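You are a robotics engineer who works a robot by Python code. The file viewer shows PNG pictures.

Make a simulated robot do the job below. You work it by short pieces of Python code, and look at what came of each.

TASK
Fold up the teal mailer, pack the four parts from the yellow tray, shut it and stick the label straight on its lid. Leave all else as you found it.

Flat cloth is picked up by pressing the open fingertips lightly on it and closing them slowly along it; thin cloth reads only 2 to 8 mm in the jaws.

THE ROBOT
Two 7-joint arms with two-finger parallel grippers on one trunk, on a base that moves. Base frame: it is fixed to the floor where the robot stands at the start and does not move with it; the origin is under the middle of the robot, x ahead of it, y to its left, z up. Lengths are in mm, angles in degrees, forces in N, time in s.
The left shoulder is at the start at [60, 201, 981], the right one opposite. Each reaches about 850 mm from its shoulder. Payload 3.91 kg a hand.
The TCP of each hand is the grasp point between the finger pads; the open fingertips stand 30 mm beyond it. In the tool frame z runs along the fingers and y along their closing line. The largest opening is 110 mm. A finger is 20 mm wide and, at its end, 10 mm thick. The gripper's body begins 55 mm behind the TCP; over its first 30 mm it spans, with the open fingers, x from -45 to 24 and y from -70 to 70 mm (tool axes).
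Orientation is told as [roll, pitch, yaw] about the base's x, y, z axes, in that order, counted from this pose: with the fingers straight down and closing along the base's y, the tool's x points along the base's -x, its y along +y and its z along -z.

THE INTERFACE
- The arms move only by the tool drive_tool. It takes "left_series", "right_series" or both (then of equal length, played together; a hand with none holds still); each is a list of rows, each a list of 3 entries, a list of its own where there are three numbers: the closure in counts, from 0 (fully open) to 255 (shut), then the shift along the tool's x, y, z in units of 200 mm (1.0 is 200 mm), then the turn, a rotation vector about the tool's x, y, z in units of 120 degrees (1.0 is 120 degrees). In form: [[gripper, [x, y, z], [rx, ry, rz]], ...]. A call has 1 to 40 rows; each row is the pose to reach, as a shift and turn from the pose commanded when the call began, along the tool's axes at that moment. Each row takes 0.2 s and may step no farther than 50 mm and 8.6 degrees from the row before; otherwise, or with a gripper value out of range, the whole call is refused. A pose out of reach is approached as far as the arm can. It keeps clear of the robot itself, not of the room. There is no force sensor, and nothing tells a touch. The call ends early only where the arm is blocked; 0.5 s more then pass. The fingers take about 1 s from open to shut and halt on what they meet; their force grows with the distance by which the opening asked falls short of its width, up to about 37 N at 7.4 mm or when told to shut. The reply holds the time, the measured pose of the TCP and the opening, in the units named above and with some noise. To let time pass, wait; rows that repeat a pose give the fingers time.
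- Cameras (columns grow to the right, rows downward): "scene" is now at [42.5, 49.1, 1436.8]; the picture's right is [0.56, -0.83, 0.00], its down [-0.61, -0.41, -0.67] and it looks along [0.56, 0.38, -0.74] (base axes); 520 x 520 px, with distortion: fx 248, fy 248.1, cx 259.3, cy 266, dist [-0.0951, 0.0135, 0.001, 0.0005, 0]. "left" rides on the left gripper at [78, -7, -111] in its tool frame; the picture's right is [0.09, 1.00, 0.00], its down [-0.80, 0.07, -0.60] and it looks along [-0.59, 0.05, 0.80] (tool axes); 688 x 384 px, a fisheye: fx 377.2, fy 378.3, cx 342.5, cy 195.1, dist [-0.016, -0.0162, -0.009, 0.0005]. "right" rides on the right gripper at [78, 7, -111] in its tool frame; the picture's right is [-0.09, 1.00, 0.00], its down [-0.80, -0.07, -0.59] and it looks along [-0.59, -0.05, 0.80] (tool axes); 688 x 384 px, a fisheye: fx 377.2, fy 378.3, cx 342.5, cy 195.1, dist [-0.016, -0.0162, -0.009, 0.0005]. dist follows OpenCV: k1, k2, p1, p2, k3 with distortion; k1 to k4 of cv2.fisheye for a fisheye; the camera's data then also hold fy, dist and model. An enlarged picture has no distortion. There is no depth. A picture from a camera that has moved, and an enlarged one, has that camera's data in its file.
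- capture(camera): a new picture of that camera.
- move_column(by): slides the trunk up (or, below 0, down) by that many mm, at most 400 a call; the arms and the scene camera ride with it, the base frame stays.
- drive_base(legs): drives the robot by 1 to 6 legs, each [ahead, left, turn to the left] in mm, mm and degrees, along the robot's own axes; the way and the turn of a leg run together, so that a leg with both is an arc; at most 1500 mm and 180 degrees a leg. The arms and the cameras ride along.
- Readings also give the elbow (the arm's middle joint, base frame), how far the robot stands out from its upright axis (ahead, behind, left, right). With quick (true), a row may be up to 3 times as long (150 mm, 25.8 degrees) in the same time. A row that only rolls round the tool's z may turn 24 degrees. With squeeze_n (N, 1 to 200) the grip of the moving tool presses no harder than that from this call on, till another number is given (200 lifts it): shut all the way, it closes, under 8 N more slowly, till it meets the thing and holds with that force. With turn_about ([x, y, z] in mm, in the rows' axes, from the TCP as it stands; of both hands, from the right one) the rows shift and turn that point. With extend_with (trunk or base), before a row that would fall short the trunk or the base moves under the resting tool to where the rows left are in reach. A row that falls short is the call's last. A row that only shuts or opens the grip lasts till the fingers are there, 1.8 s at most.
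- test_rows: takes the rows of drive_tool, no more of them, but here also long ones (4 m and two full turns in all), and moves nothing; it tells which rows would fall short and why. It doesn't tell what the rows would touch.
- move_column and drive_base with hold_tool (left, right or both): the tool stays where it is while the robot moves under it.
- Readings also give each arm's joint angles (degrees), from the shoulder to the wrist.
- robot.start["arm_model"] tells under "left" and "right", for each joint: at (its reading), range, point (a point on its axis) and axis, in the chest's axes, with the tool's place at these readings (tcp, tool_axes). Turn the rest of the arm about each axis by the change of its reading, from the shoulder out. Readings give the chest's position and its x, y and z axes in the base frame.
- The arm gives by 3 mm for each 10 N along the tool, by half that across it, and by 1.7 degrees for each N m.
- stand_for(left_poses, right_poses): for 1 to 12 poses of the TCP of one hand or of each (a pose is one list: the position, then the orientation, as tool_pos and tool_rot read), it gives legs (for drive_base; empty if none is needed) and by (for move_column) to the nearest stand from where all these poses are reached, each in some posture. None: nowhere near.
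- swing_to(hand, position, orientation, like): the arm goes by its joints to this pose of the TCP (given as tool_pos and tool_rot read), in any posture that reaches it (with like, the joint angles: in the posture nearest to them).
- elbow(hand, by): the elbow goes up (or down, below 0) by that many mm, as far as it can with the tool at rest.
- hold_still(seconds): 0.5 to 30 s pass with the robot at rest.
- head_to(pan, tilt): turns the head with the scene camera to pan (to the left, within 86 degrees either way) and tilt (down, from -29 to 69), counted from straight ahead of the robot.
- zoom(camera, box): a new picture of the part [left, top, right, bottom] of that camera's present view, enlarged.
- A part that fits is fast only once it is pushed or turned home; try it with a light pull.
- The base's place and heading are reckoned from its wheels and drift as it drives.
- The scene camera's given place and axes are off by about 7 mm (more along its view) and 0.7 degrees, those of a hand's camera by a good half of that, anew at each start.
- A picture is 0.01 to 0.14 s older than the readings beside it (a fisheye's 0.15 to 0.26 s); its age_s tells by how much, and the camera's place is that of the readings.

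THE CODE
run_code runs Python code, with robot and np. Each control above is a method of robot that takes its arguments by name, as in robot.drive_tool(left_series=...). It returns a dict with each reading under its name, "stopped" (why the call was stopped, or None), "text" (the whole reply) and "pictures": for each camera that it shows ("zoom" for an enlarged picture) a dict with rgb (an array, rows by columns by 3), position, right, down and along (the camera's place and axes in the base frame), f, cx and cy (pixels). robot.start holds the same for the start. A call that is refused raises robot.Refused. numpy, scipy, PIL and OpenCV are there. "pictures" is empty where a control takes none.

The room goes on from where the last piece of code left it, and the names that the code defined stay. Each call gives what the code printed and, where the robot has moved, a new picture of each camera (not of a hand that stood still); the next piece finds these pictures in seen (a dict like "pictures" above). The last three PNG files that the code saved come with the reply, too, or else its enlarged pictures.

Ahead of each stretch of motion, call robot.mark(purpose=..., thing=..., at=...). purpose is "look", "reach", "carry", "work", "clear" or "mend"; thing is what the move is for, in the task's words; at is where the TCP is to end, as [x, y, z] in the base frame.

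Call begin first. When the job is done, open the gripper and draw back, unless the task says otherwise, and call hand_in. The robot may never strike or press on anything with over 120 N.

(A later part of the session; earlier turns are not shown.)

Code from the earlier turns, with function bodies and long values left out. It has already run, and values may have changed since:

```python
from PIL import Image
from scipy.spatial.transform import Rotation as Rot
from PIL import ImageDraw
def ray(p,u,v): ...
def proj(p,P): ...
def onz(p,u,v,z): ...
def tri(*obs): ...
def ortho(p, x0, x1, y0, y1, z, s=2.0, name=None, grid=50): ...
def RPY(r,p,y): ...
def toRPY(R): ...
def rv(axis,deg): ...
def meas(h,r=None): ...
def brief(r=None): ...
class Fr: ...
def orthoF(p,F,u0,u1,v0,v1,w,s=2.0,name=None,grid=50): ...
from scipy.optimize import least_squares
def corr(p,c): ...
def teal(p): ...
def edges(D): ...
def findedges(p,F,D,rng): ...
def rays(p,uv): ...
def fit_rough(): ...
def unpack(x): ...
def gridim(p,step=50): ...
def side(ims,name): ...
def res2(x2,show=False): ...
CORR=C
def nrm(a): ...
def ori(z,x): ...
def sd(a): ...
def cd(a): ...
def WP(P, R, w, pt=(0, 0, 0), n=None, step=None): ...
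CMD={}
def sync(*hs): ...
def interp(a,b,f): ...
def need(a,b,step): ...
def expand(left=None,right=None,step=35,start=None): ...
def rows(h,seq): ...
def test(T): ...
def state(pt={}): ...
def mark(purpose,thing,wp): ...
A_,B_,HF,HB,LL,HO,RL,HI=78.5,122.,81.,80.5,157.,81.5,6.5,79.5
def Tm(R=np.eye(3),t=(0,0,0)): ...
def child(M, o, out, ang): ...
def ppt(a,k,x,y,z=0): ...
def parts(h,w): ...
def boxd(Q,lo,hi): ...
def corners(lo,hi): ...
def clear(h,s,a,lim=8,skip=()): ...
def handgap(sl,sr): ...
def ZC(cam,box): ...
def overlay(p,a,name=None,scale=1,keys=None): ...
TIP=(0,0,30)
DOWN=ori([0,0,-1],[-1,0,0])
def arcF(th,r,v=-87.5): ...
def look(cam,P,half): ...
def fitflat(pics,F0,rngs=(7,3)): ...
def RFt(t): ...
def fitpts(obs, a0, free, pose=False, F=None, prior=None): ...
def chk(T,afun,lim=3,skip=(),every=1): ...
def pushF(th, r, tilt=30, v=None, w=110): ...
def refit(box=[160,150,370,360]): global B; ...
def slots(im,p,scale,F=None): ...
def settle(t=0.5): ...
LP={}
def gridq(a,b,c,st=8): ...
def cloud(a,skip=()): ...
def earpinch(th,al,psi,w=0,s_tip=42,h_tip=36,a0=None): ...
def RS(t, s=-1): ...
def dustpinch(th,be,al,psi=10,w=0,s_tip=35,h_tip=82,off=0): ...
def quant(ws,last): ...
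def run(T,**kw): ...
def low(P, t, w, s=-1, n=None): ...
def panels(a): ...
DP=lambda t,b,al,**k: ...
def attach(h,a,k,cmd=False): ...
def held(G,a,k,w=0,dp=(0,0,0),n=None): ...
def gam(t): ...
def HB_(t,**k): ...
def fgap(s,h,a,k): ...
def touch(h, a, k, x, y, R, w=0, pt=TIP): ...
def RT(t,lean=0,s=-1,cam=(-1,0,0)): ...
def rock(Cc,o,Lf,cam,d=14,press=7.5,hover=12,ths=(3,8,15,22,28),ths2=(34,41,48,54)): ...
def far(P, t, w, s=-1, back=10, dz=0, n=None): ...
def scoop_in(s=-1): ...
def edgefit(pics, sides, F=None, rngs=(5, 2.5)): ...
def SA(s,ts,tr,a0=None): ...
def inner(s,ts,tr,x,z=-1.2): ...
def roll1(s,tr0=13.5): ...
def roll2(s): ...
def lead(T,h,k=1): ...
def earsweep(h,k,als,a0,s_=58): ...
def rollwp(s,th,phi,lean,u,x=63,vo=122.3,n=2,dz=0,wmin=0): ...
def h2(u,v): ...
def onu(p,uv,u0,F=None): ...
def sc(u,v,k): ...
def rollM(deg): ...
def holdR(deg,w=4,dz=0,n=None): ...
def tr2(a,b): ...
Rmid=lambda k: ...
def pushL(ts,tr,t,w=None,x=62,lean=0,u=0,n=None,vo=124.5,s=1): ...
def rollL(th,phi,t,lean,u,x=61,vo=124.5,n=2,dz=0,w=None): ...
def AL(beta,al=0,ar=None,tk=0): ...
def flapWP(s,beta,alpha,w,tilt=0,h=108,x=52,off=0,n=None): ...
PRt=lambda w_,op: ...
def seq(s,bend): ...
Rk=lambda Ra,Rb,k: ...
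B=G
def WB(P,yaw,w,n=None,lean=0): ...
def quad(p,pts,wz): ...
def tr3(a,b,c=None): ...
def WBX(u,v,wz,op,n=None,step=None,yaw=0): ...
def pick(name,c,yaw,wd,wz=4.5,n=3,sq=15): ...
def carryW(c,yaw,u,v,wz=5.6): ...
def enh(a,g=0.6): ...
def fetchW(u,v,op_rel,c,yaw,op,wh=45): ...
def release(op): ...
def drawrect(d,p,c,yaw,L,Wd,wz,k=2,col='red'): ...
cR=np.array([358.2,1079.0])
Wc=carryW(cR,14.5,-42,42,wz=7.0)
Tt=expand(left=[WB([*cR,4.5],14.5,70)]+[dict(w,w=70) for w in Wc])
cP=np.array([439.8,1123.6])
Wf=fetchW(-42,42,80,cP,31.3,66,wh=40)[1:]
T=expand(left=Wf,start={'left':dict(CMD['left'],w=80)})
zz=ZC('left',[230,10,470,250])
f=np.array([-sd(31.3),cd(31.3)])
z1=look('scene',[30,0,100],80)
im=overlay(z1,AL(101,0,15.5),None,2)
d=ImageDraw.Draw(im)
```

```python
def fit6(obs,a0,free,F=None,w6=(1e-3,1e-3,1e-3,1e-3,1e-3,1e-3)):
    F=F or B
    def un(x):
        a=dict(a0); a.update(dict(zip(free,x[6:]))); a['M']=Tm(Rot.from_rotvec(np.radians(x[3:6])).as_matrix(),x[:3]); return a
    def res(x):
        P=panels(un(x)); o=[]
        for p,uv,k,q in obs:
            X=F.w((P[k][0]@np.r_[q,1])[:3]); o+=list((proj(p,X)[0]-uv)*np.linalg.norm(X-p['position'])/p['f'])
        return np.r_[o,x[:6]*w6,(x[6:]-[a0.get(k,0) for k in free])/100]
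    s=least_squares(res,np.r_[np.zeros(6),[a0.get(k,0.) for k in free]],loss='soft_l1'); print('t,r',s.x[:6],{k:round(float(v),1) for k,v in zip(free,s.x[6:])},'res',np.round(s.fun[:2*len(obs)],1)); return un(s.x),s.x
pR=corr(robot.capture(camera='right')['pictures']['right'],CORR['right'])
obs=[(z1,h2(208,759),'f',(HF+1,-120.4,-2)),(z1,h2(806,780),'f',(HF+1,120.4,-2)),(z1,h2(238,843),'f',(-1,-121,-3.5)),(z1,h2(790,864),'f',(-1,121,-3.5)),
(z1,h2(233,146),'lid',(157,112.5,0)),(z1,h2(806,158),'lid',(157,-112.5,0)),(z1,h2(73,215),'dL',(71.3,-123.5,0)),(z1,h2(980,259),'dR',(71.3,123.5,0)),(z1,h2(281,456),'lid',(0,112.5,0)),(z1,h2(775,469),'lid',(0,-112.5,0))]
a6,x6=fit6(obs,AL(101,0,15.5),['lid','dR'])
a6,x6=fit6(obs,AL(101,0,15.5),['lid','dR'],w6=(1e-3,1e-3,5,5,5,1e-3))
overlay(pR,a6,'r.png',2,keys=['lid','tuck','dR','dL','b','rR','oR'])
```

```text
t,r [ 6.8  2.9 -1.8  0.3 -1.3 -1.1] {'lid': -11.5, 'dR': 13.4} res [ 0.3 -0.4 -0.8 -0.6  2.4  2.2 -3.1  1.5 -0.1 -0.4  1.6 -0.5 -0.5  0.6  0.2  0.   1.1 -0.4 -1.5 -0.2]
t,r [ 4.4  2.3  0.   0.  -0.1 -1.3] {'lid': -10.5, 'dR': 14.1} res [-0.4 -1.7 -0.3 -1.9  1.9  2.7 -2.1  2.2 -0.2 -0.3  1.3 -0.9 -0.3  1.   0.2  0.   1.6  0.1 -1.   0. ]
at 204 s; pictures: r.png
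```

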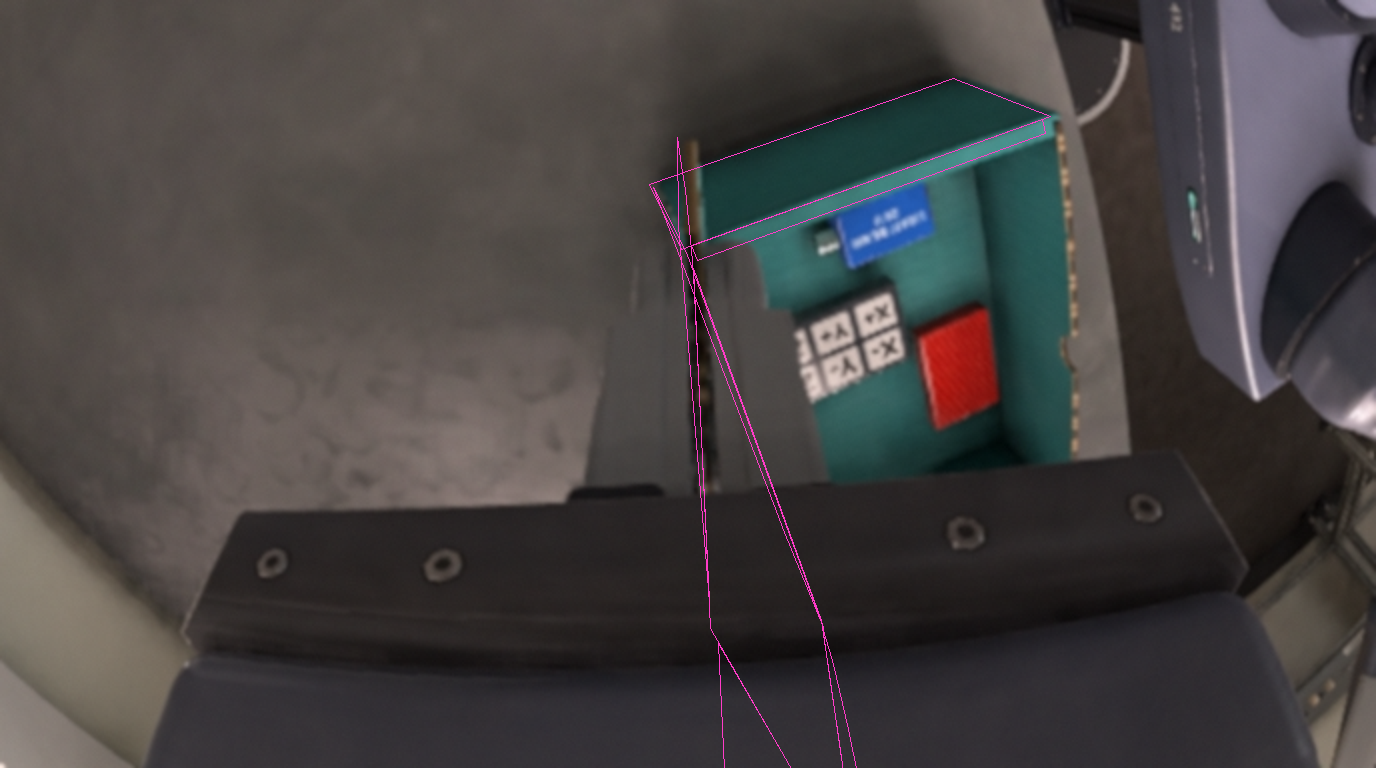

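```python
e=np.array([cd(31.3),sd(31.3)]); cP2=cP+1.5*e+0.3*f-5*e
Wc=carryW(cP2,31.3,26,66,wz=7.0)
Wc[2]=WBX(20,215,104,0,yaw=4,step=48)
for i in(3,4,5,6): Wc[i]=WP(B.l(Wc[i]['p']+Wc[i]['R']@Wc[i]['pt']),rv([0,0,1],-1.3)@DOWN,0,TIP,n=Wc[i]['n'],step=Wc[i]['step'])
Tt=expand(left=[WB([*cP2,4.5],31.3,54)]+[dict(w,w=54) for w in Wc]); chk({'left':Tt['left']},a6,2.5)
g=WB([*cP2,4.2],31.3,62,n=3)
mark('reach','circuit board in the yellow tray',g)
r=run(expand(left=[g,dict(g,w=0,n=1)]),squeeze_n=15); print(r['left_width'],meas('left')[0]-CMD['left']['p'])
if abs(r['left_width']-53)<4:
    mark('carry','circuit board into the teal mailer',Wc[-1])
    run(expand(left=Wc)); state()
```

```text
54.6 [ 0.5 -0.8 -0. ]
t 212.8 stopped None chest z 981.7
  left pt [25.9 65.8  9.1] err [-0.1 -0.1  2.1] rot err [-0.2 -0.1 -0.1] w 54.6 q [-23.  42. -10. 102. -18.  44.  27.]
  right pt [  84.2 -162.9  190. ] err [-1.2 -0.3 -0.6] rot err [0.1 0.2 0. ] w 2.1 q [-13.  39.   4.  66. -18.  92. -52.]
at 213 s; pictures: scene, left
```

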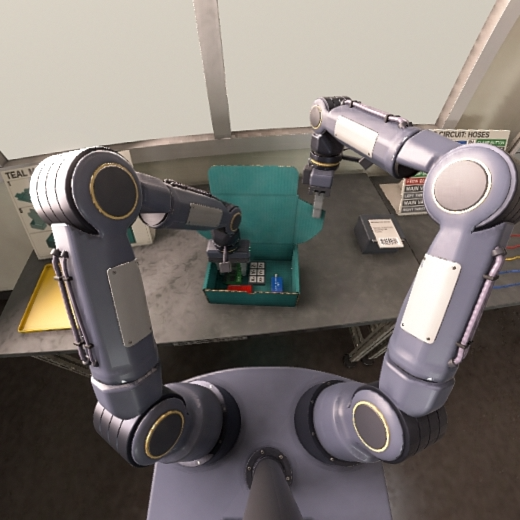

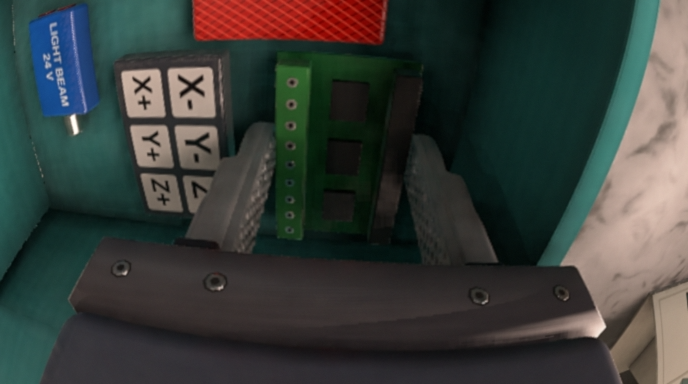

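```python
Bp=B; Wrel=[WP([26,66,22],rv([0,0,1],-1.3)@DOWN,63,TIP,n=1),WP([25,66,95],rv([0,0,1],-1.3)@DOWN,63,TIP)]
B=Fr(*B.w([3,2.3,0]),B.yaw-1.3)
preL=flapWP(1,101,0,36,0,h=152); RpL=B.R.T@preL['R']
W=Wrel+[WP([30,120,175],Rk(DOWN,RpL,.5),50,TIP),WP([70,160,232],Rk(DOWN,RpL,.9),36,TIP),preL]
T=expand(left=W,start={'left':dict(CMD['left'],w=63)}); chk(T,AL(101,0,14),7); test(T)
mark('clear','circuit board',Wrel[-1]); release(63)
mark('reach','teal mailer: left dust flap',preL)
run(expand(left=W),squeeze_n=200); settle(); state()
pL=corr(robot.capture(camera='left')['pictures']['left'],CORR['left'])
overlay(pL,AL(101,0,14),'l.png',2,keys=['lid','tuck','dR','dL','b','rL','oL'])
z1=look('scene',[30,0,100],80)
overlay(z1,AL(101,0,14),'s.png',2)
```

```text
left 0 [('F+', 'rL', 3.3), ('F+', 'iL', 3.3)]
left 1 [('F+', 'rL', 3.3), ('F+', 'iL', 3.3)]
test: 17 rows; every row is in reach
t 218.0 stopped None chest z 981.7
  left pt [107.8 165.2 232.9] err [0.3 0.8 1.7] rot err [-0.2  0.1 -0.2] w 35.4 q [ -7.  42.   8.  49. -23. 104. -80.]
  right pt [  84.9 -163.   189.9] err [-1.2 -0.1 -0.7] rot err [0.1 0.2 0. ] w 2.1 q [-13.  39.   4.  66. -18.  92. -52.]
at 218 s; pictures: scene, left, l.png, s.png
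```

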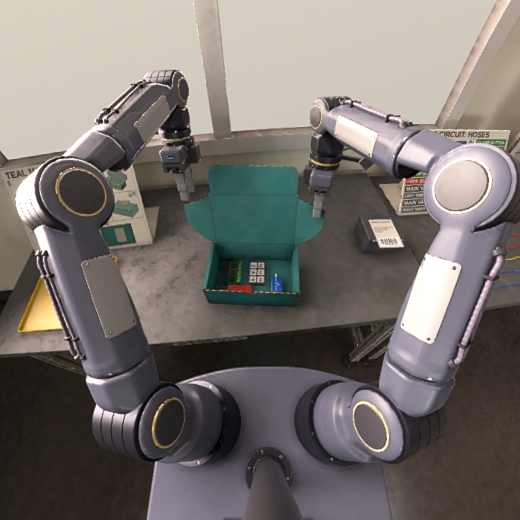

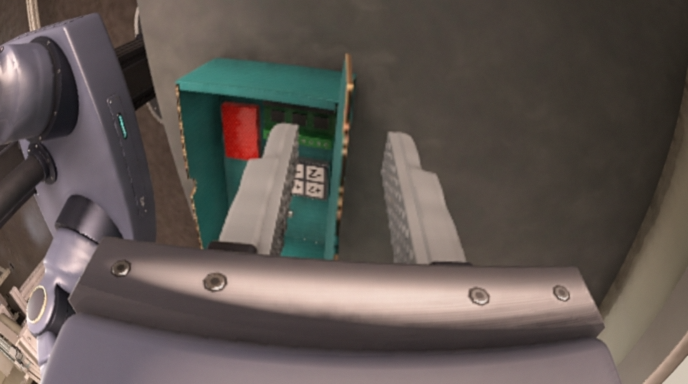

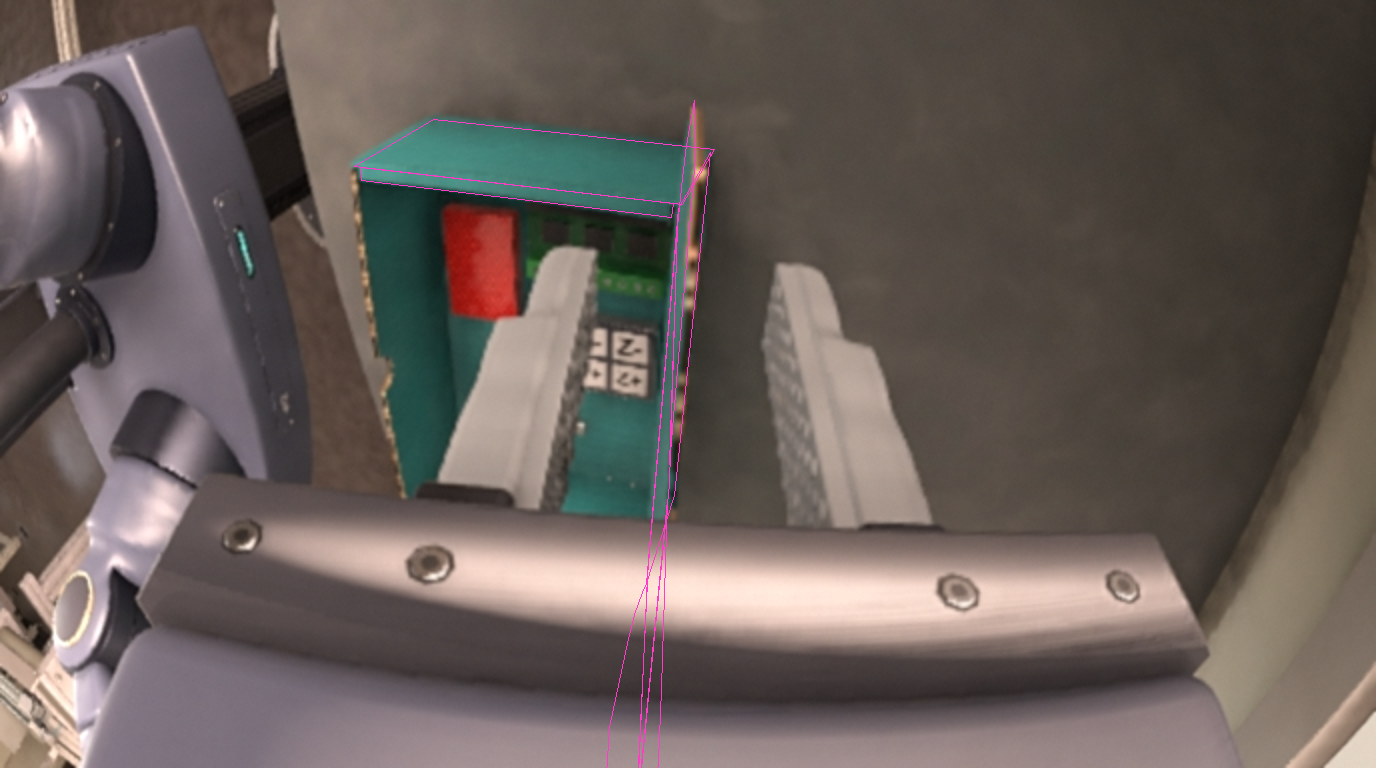

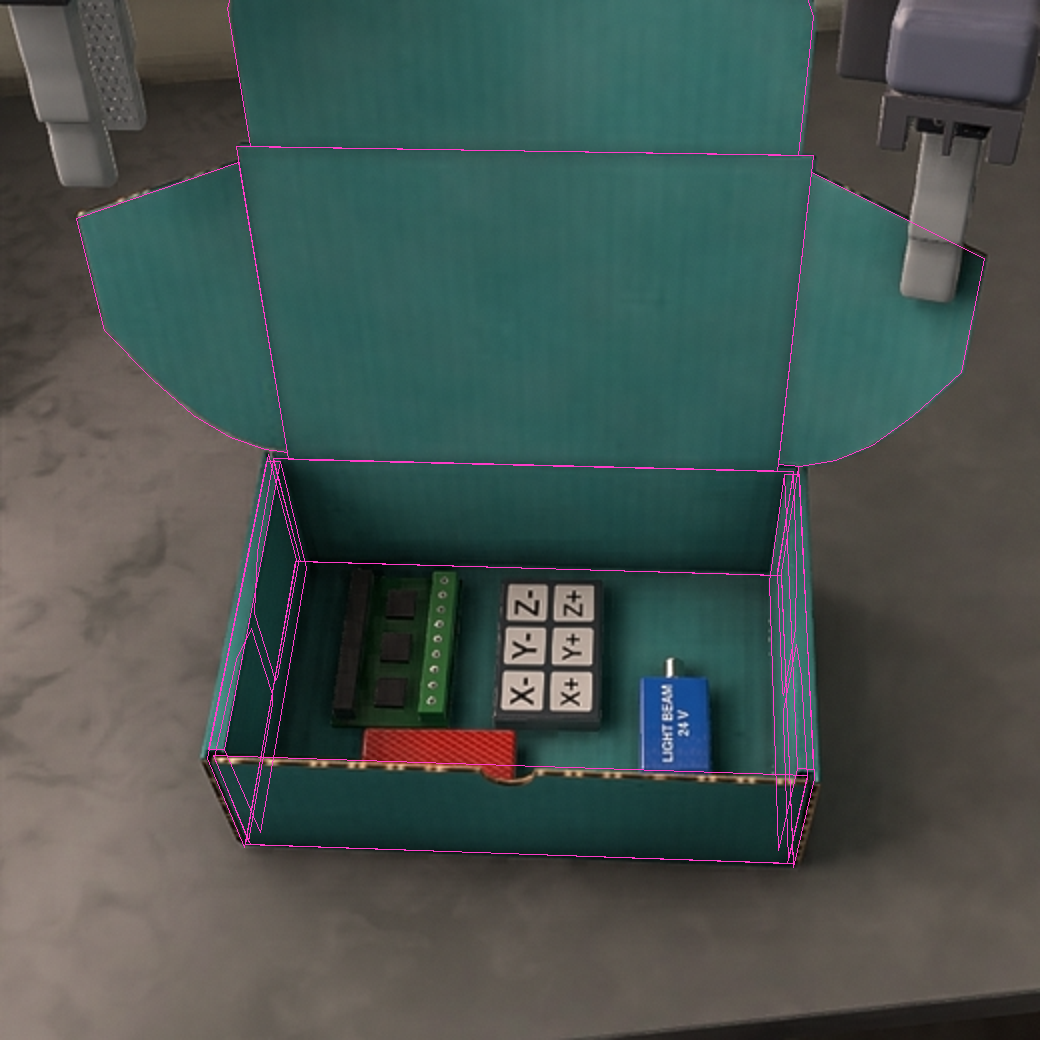

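```python
W=[flapWP(1,101,0,18,0,h=118,off=-0.5,n=2),flapWP(1,101,0,12,0,h=107,off=-0.5,n=1),flapWP(1,101,0,0,0,h=107,off=-0.5,n=1)]
mark('reach','teal mailer: left dust flap',W[-1])
run(expand(left=W[:2])); r=run(expand(left=W[2:])); state()
a0=AL(101,0,14.2)
GL=attach('left',a0,'dL',cmd=True); GR=attach('right',a0,'dR',cmd=True)
print(GL[:3,3],GR[:3,3])
S1=[(99,11,22),(96,28,36),(92,48,53),(87,68,70),(81,86,86),(74,92.5,92.5)]
def both(S,n=None):
    return [held(GL,AL(*s_),'dL',n=n) for s_ in S],[held(GR,AL(*s_),'dR',n=n) for s_ in S]
WL,WR=both(S1)
for wl,wr,s_ in zip(WL,WR,S1): print(s_,clear('left',wl,AL(*s_),5,skip=('dL',)),clear('right',wr,AL(*s_),5,skip=('dR',)))
T=expand(left=WL,right=WR); test(T)
if 1<r['left_width']<4:
    mark('work','teal mailer: fold both dust flaps in',WL[-1])
    run(T); settle(); state()
    z1=look('scene',[30,0,100],80); overlay(z1,AL(*S1[-1]),'s.png',2)
    pL=corr(robot.capture(camera='left')['pictures']['left'],CORR['left']); overlay(pL,AL(*S1[-1]),'l.png',2,keys=['lid','dL','b','rL','f'])
    pR=corr(robot.capture(camera='right')['pictures']['right'],CORR['right']); overlay(pR,AL(*S1[-1]),'r.png',2,keys=['lid','dR','b','rR','f'])
```

```text
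t 220.0 stopped None chest z 981.7
  left pt [100. 165. 189.] err [0.7 0.6 2.1] rot err [-0.1  0.2 -0.1] w 1.8 q [ -5.  41.   8.  59. -23.  96. -78.]
  right pt [  84.8 -163.2  190. ] err [-1.3 -0.3 -0.6] rot err [0.1 0.2 0. ] w 2.1 q [-13.  39.   4.  66. -18.  92. -52.]
[  52.  -137.    -0.5] [ 52.1 138.1   0.4]
(99, 11, 22) [] []
(96, 28, 36) [] []
(92, 48, 53) [] []
(87, 68, 70) [] []
(81, 86, 86) [] []
(74, 92.5, 92.5) [('body', 'tuck', 2.7)] [('body', 'tuck', 2.3)]
test: 16 rows; every row is in reach
t 224.2 stopped None chest z 981.5
  left pt [ -8.  110.  199.8] err [ 1.2 -0.7  0.5] rot err [-0.2  0.1 -0.4] w 1.8 q [-26.  12.  -6. 110. -28.  52.  33.]
  right pt [  -9.2 -110.   199.9] err [ 0.3 -0.2 -0.5] rot err [-0.   0.3  0. ] w 2.1 q [-41.  18. -10. 108. -28.  54.  50.]
at 224 s; pictures: scene, right, left, s.png, l.png, r.png
```

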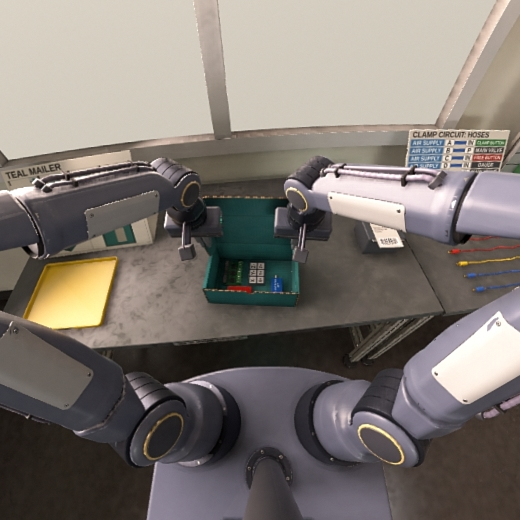

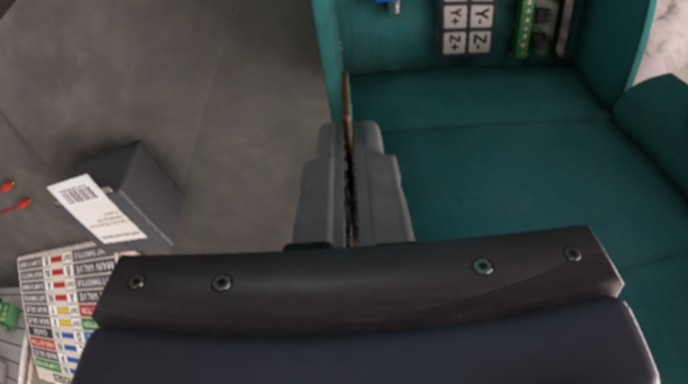

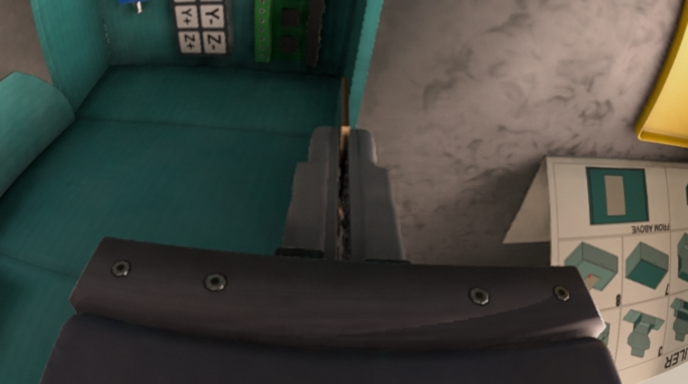

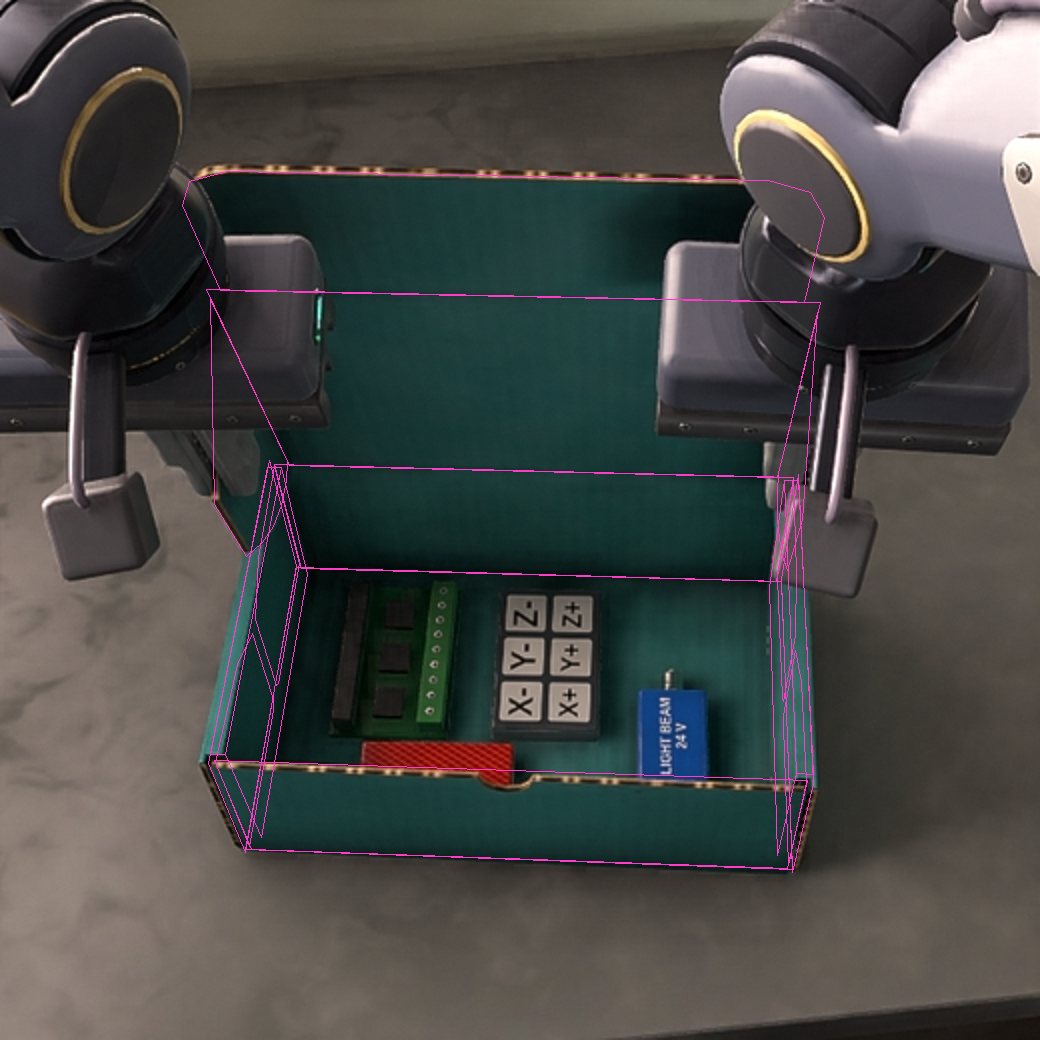

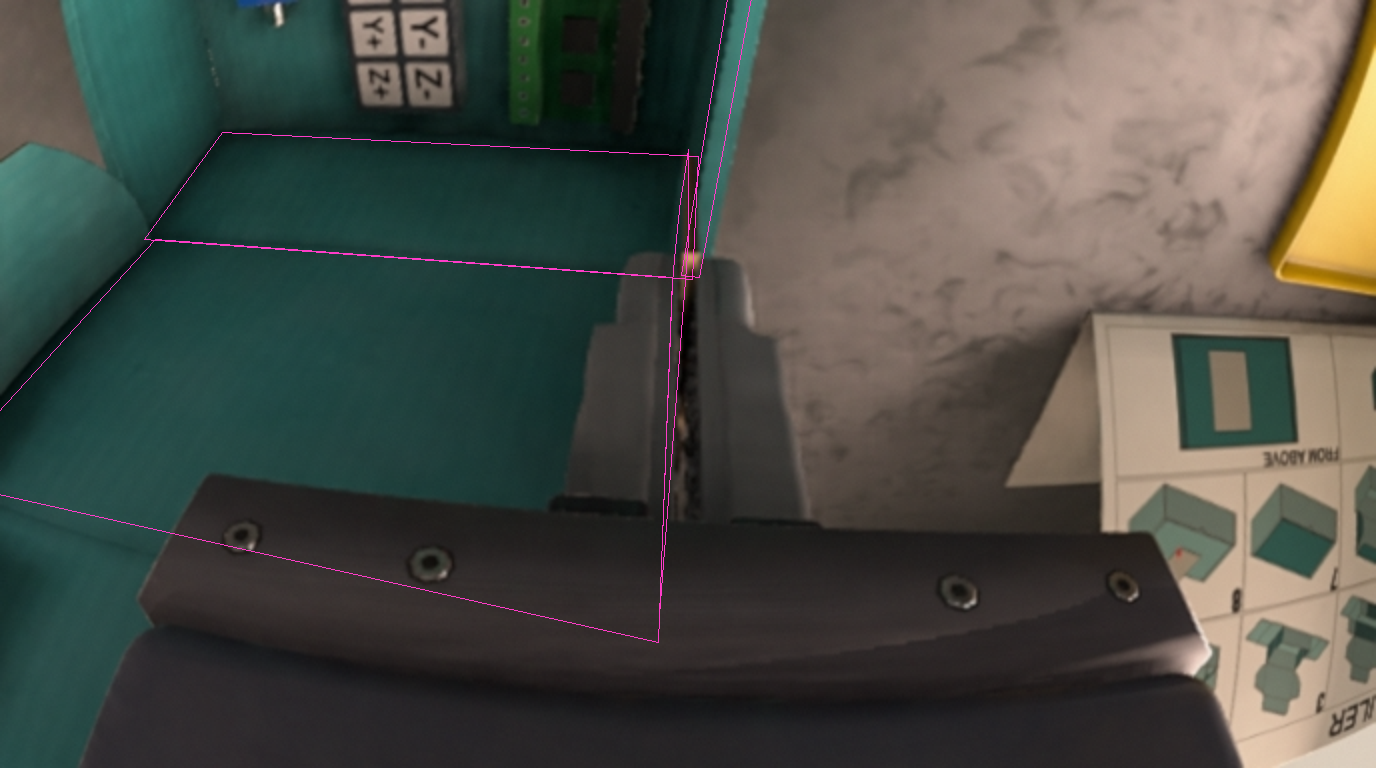

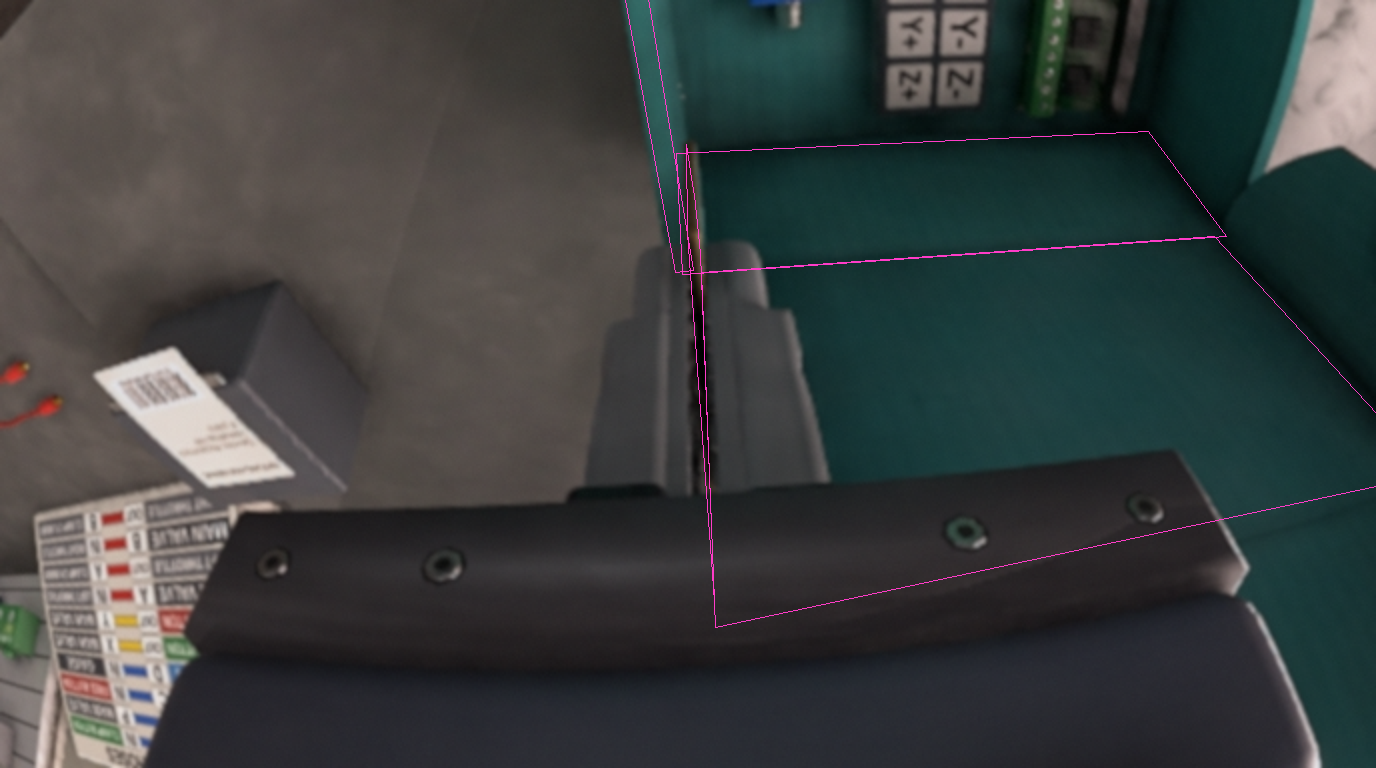

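```python
BE=42
S2=[(66,92.5,92.5),(58,92,92),(50,91,91),(BE,90,90)]
WL2,WR2=both(S2)
def offW(w,s,beta,dh,dv,dx,op,n=None):
    M=panels(AL(beta,90))['lid'][0]; d=M[:3,0]*dh+M[:3,2]*dx+np.array([0,s*dv,0]); return dict(w,p=w['p']+B.R@d,w=op,n=n)
def tuckWP(beta,g,op,s_=50,vt=-89,cam=1,n=None):
    M=panels(AL(beta,90,None,g))['tuck'][0]
    return WP((M@[s_,vt,0,1])[:3],ori([0,1,0],cam*M[:3,0]),op,TIP,n=n)
for cam in(1,-1):
    Wx=WR2+[offW(WR2[-1],-1,BE,38,3,4,14),offW(WR2[-1],-1,BE,45,70,8,20),tuckWP(BE,0,40,vt=-135,cam=cam),tuckWP(BE,0,40,cam=cam)]+[tuckWP(BE-g/14,g,0,cam=cam) for g in(25,50,75,98)]+[tuckWP(35,98,8,vt=-130,cam=cam)]
    Tx=expand(right=Wx); print(cam,end=' '); test(Tx)
```

```text
1 test: 46 rows; every row is in reach
-1 test: 47 rows; right hand would fall short: row 10, 11, 12, 13, 14, 15, 16, 17, 18, 19, 20, 21, 22, 23, 24, 25, 26, 27, 28, 29, 30, 31, 32 (row 10: joint 4 at its end (1 is at the shoulder); short by 12.0 mm and 3.0 degrees; another posture of the arm reaches the last pose; with extend_with the robot looks for a place from which the rows are in reach)
at 224 s; pictures: scene
```

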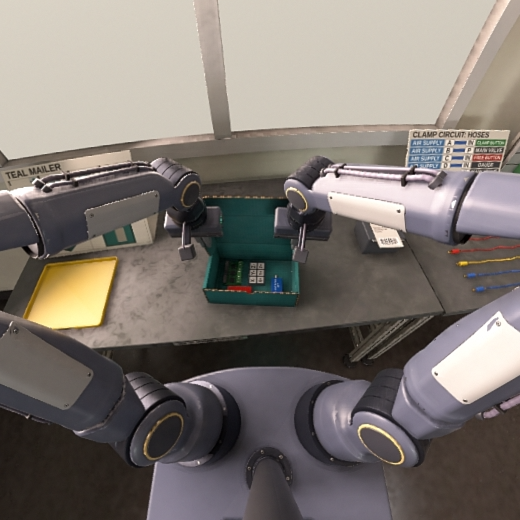

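```python
BE=43
S2=[(66,92.5,92.5),(58,92,92),(50,91,91),(BE,90.5,90.5)]
WL2,WR2=both(S2,n=2)
T=expand(left=WL2,right=WR2); test(T)
mark('work','teal mailer: lower the lid with the dust flaps inside',WL2[-1])
run(T); settle(); state()
z1=look('scene',[0,0,100],80); overlay(z1,AL(*S2[-1]),'s.png',2)
pL=corr(robot.capture(camera='left')['pictures']['left'],CORR['left']); overlay(pL,AL(*S2[-1]),'l.png',2,keys=['lid','dL','dR','rL','f'])
pR=corr(robot.capture(camera='right')['pictures']['right'],CORR['right']); overlay(pR,AL(*S2[-1]),'r.png',2,keys=['lid','dR','dL','rR','f'])
```

```text
test: 8 rows; every row is in reach
t 226.6 stopped None chest z 981.5
  left pt [-56.2 112.6 138.3] err [1. 0. 1.] rot err [ 0.2 -0.1 -0.5] w 1.8 q [ -32.    8.  -10.  146. -119.   30.  123.]
  right pt [ -59.3 -112.3  138.1] err [-1.3 -0.7  0.1] rot err [-0.4  0.4  0. ] w 2.1 q [-61.  20. -19. 140. -97.  38. 128.]
at 227 s; pictures: scene, right, left, s.png, l.png, r.png
```

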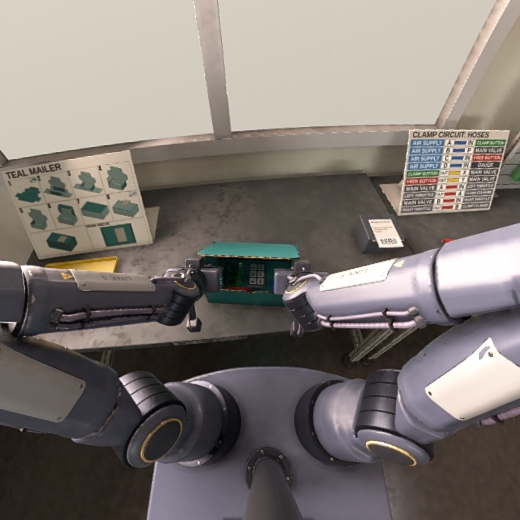

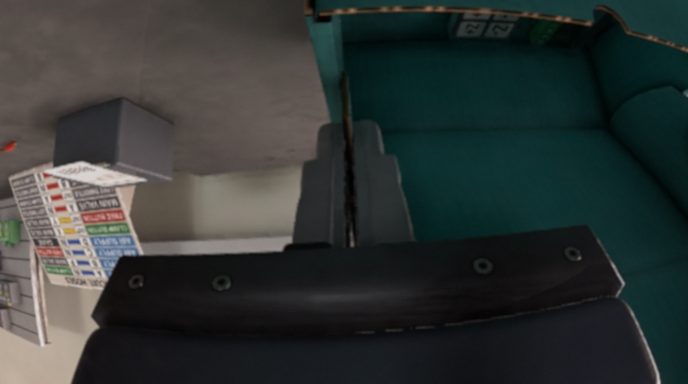

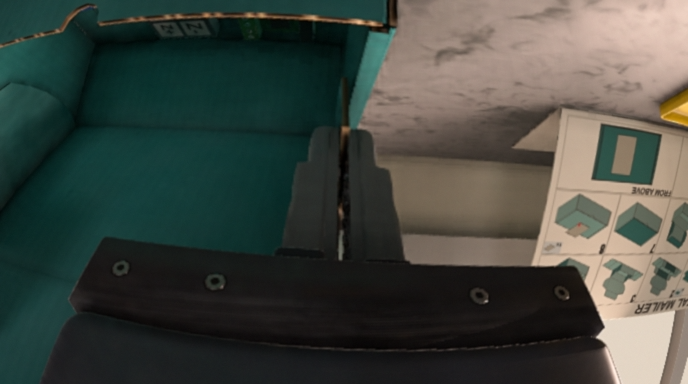

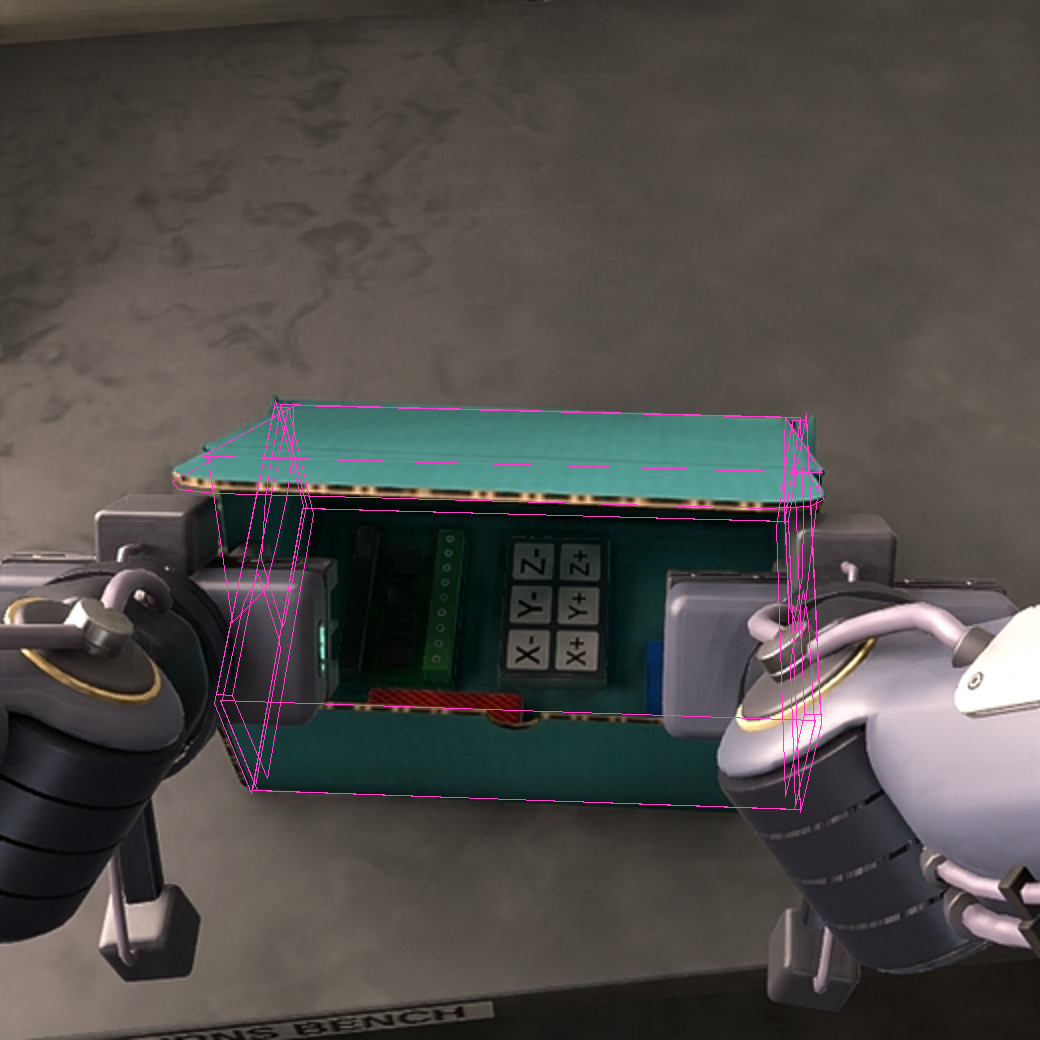

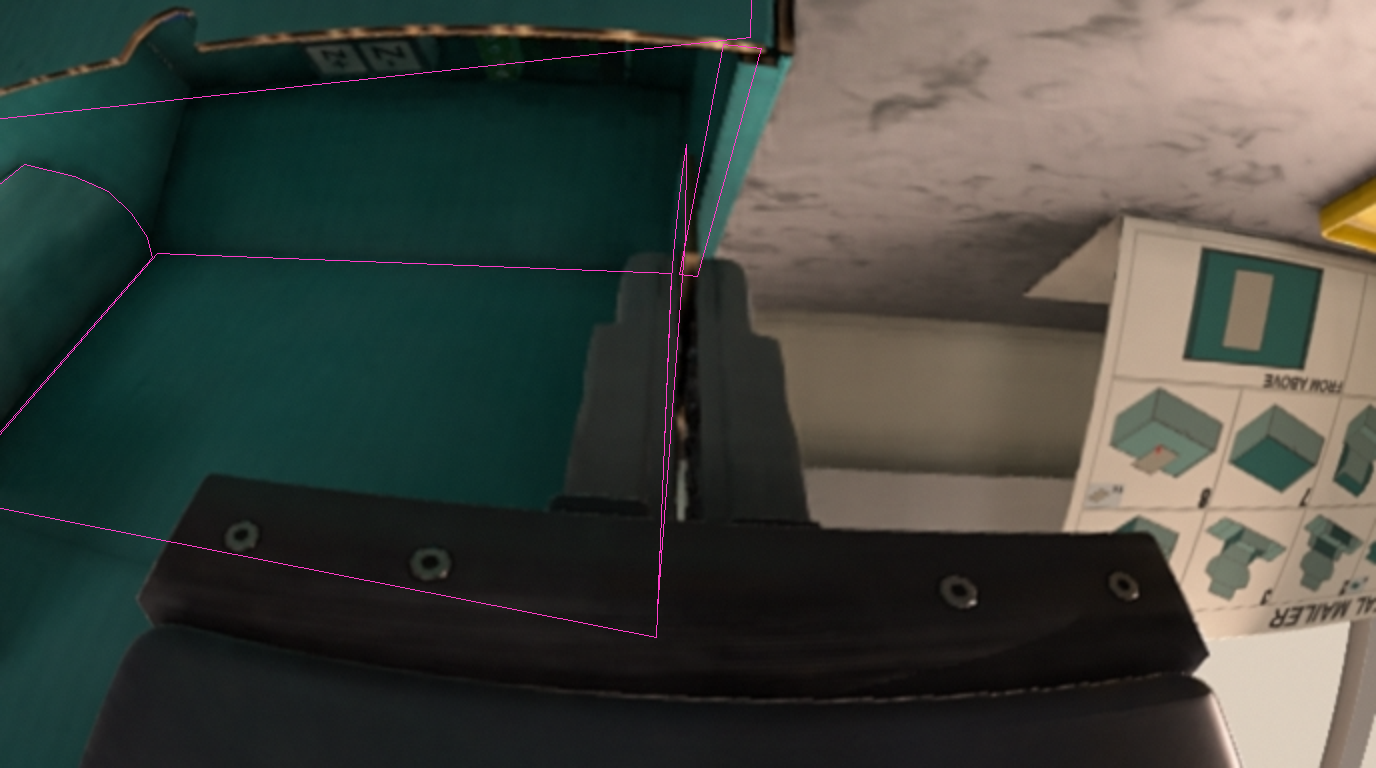

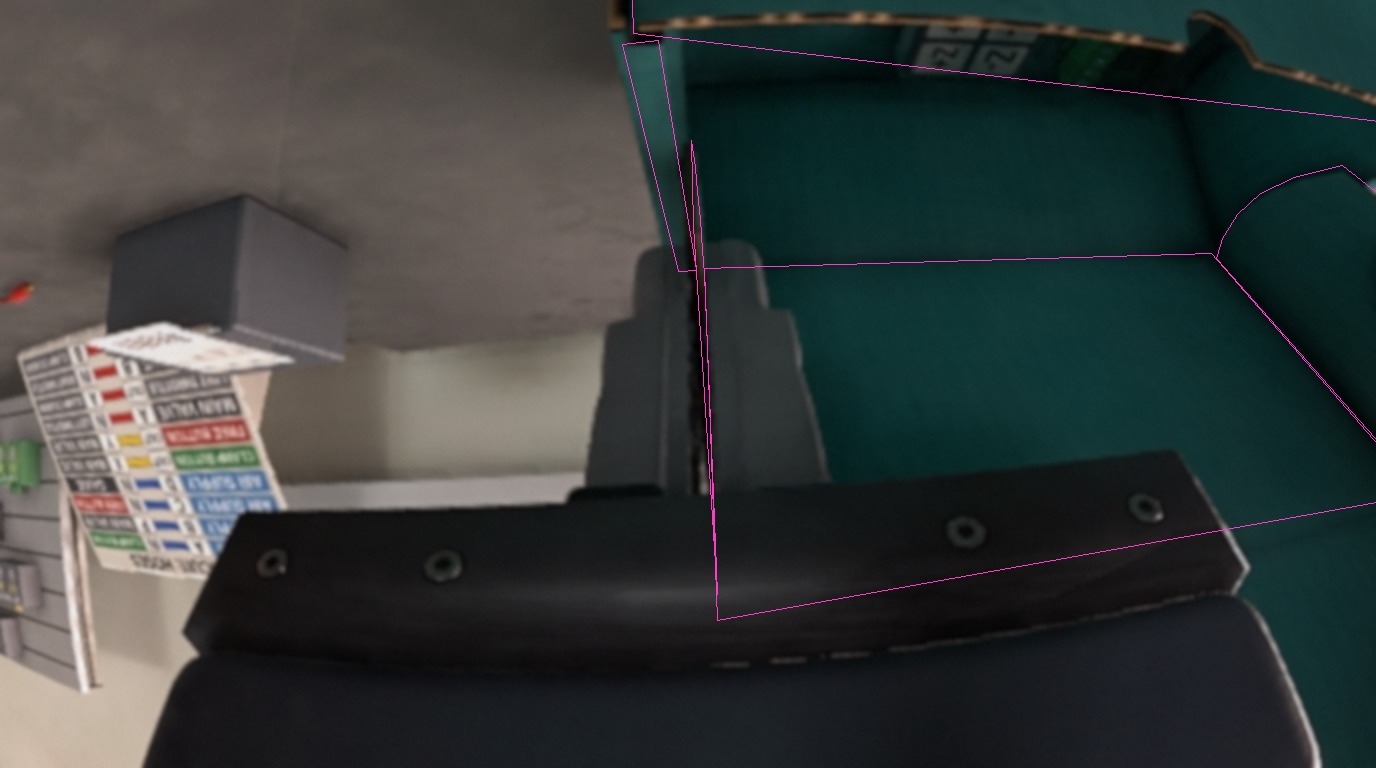

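```python
za=ZC('left',[525,105,688,300]); Image.fromarray(za['rgb']).rotate(180).resize((1032,1032),Image.BICUBIC).save('a.png')
zl1=ZC('right',[30,90,190,210]); Image.fromarray(zl1['rgb']).rotate(180).resize((1032,1032),Image.BICUBIC).save('b.png')
zl2=ZC('scene',[340,190,427,277]); Image.fromarray(zl2['rgb']).resize((1040,1040),Image.BICUBIC).save('c.png')
print(LP)
```

```text
{'lab near left': array([618.6, 110.1, 853.7]), 'lab near right': array([627. ,  34.4, 854.4]), 'lab far left': array([732.9, 122.8, 854.7]), 'lab far right': array([740.7,  47.6, 855.4]), 'top near left': array([651.1, 134.4, 851.4]), 'top far left': array([755.5, 146.4, 852.8]), 'bot near left': array([647.9, 135.6, 784. ]), 'bot far left': array([755.9, 145.7, 779.7]), 'top far right': array([770.1,  29.7, 852.3])}
at 227 s; pictures: a.png, b.png, c.png
```

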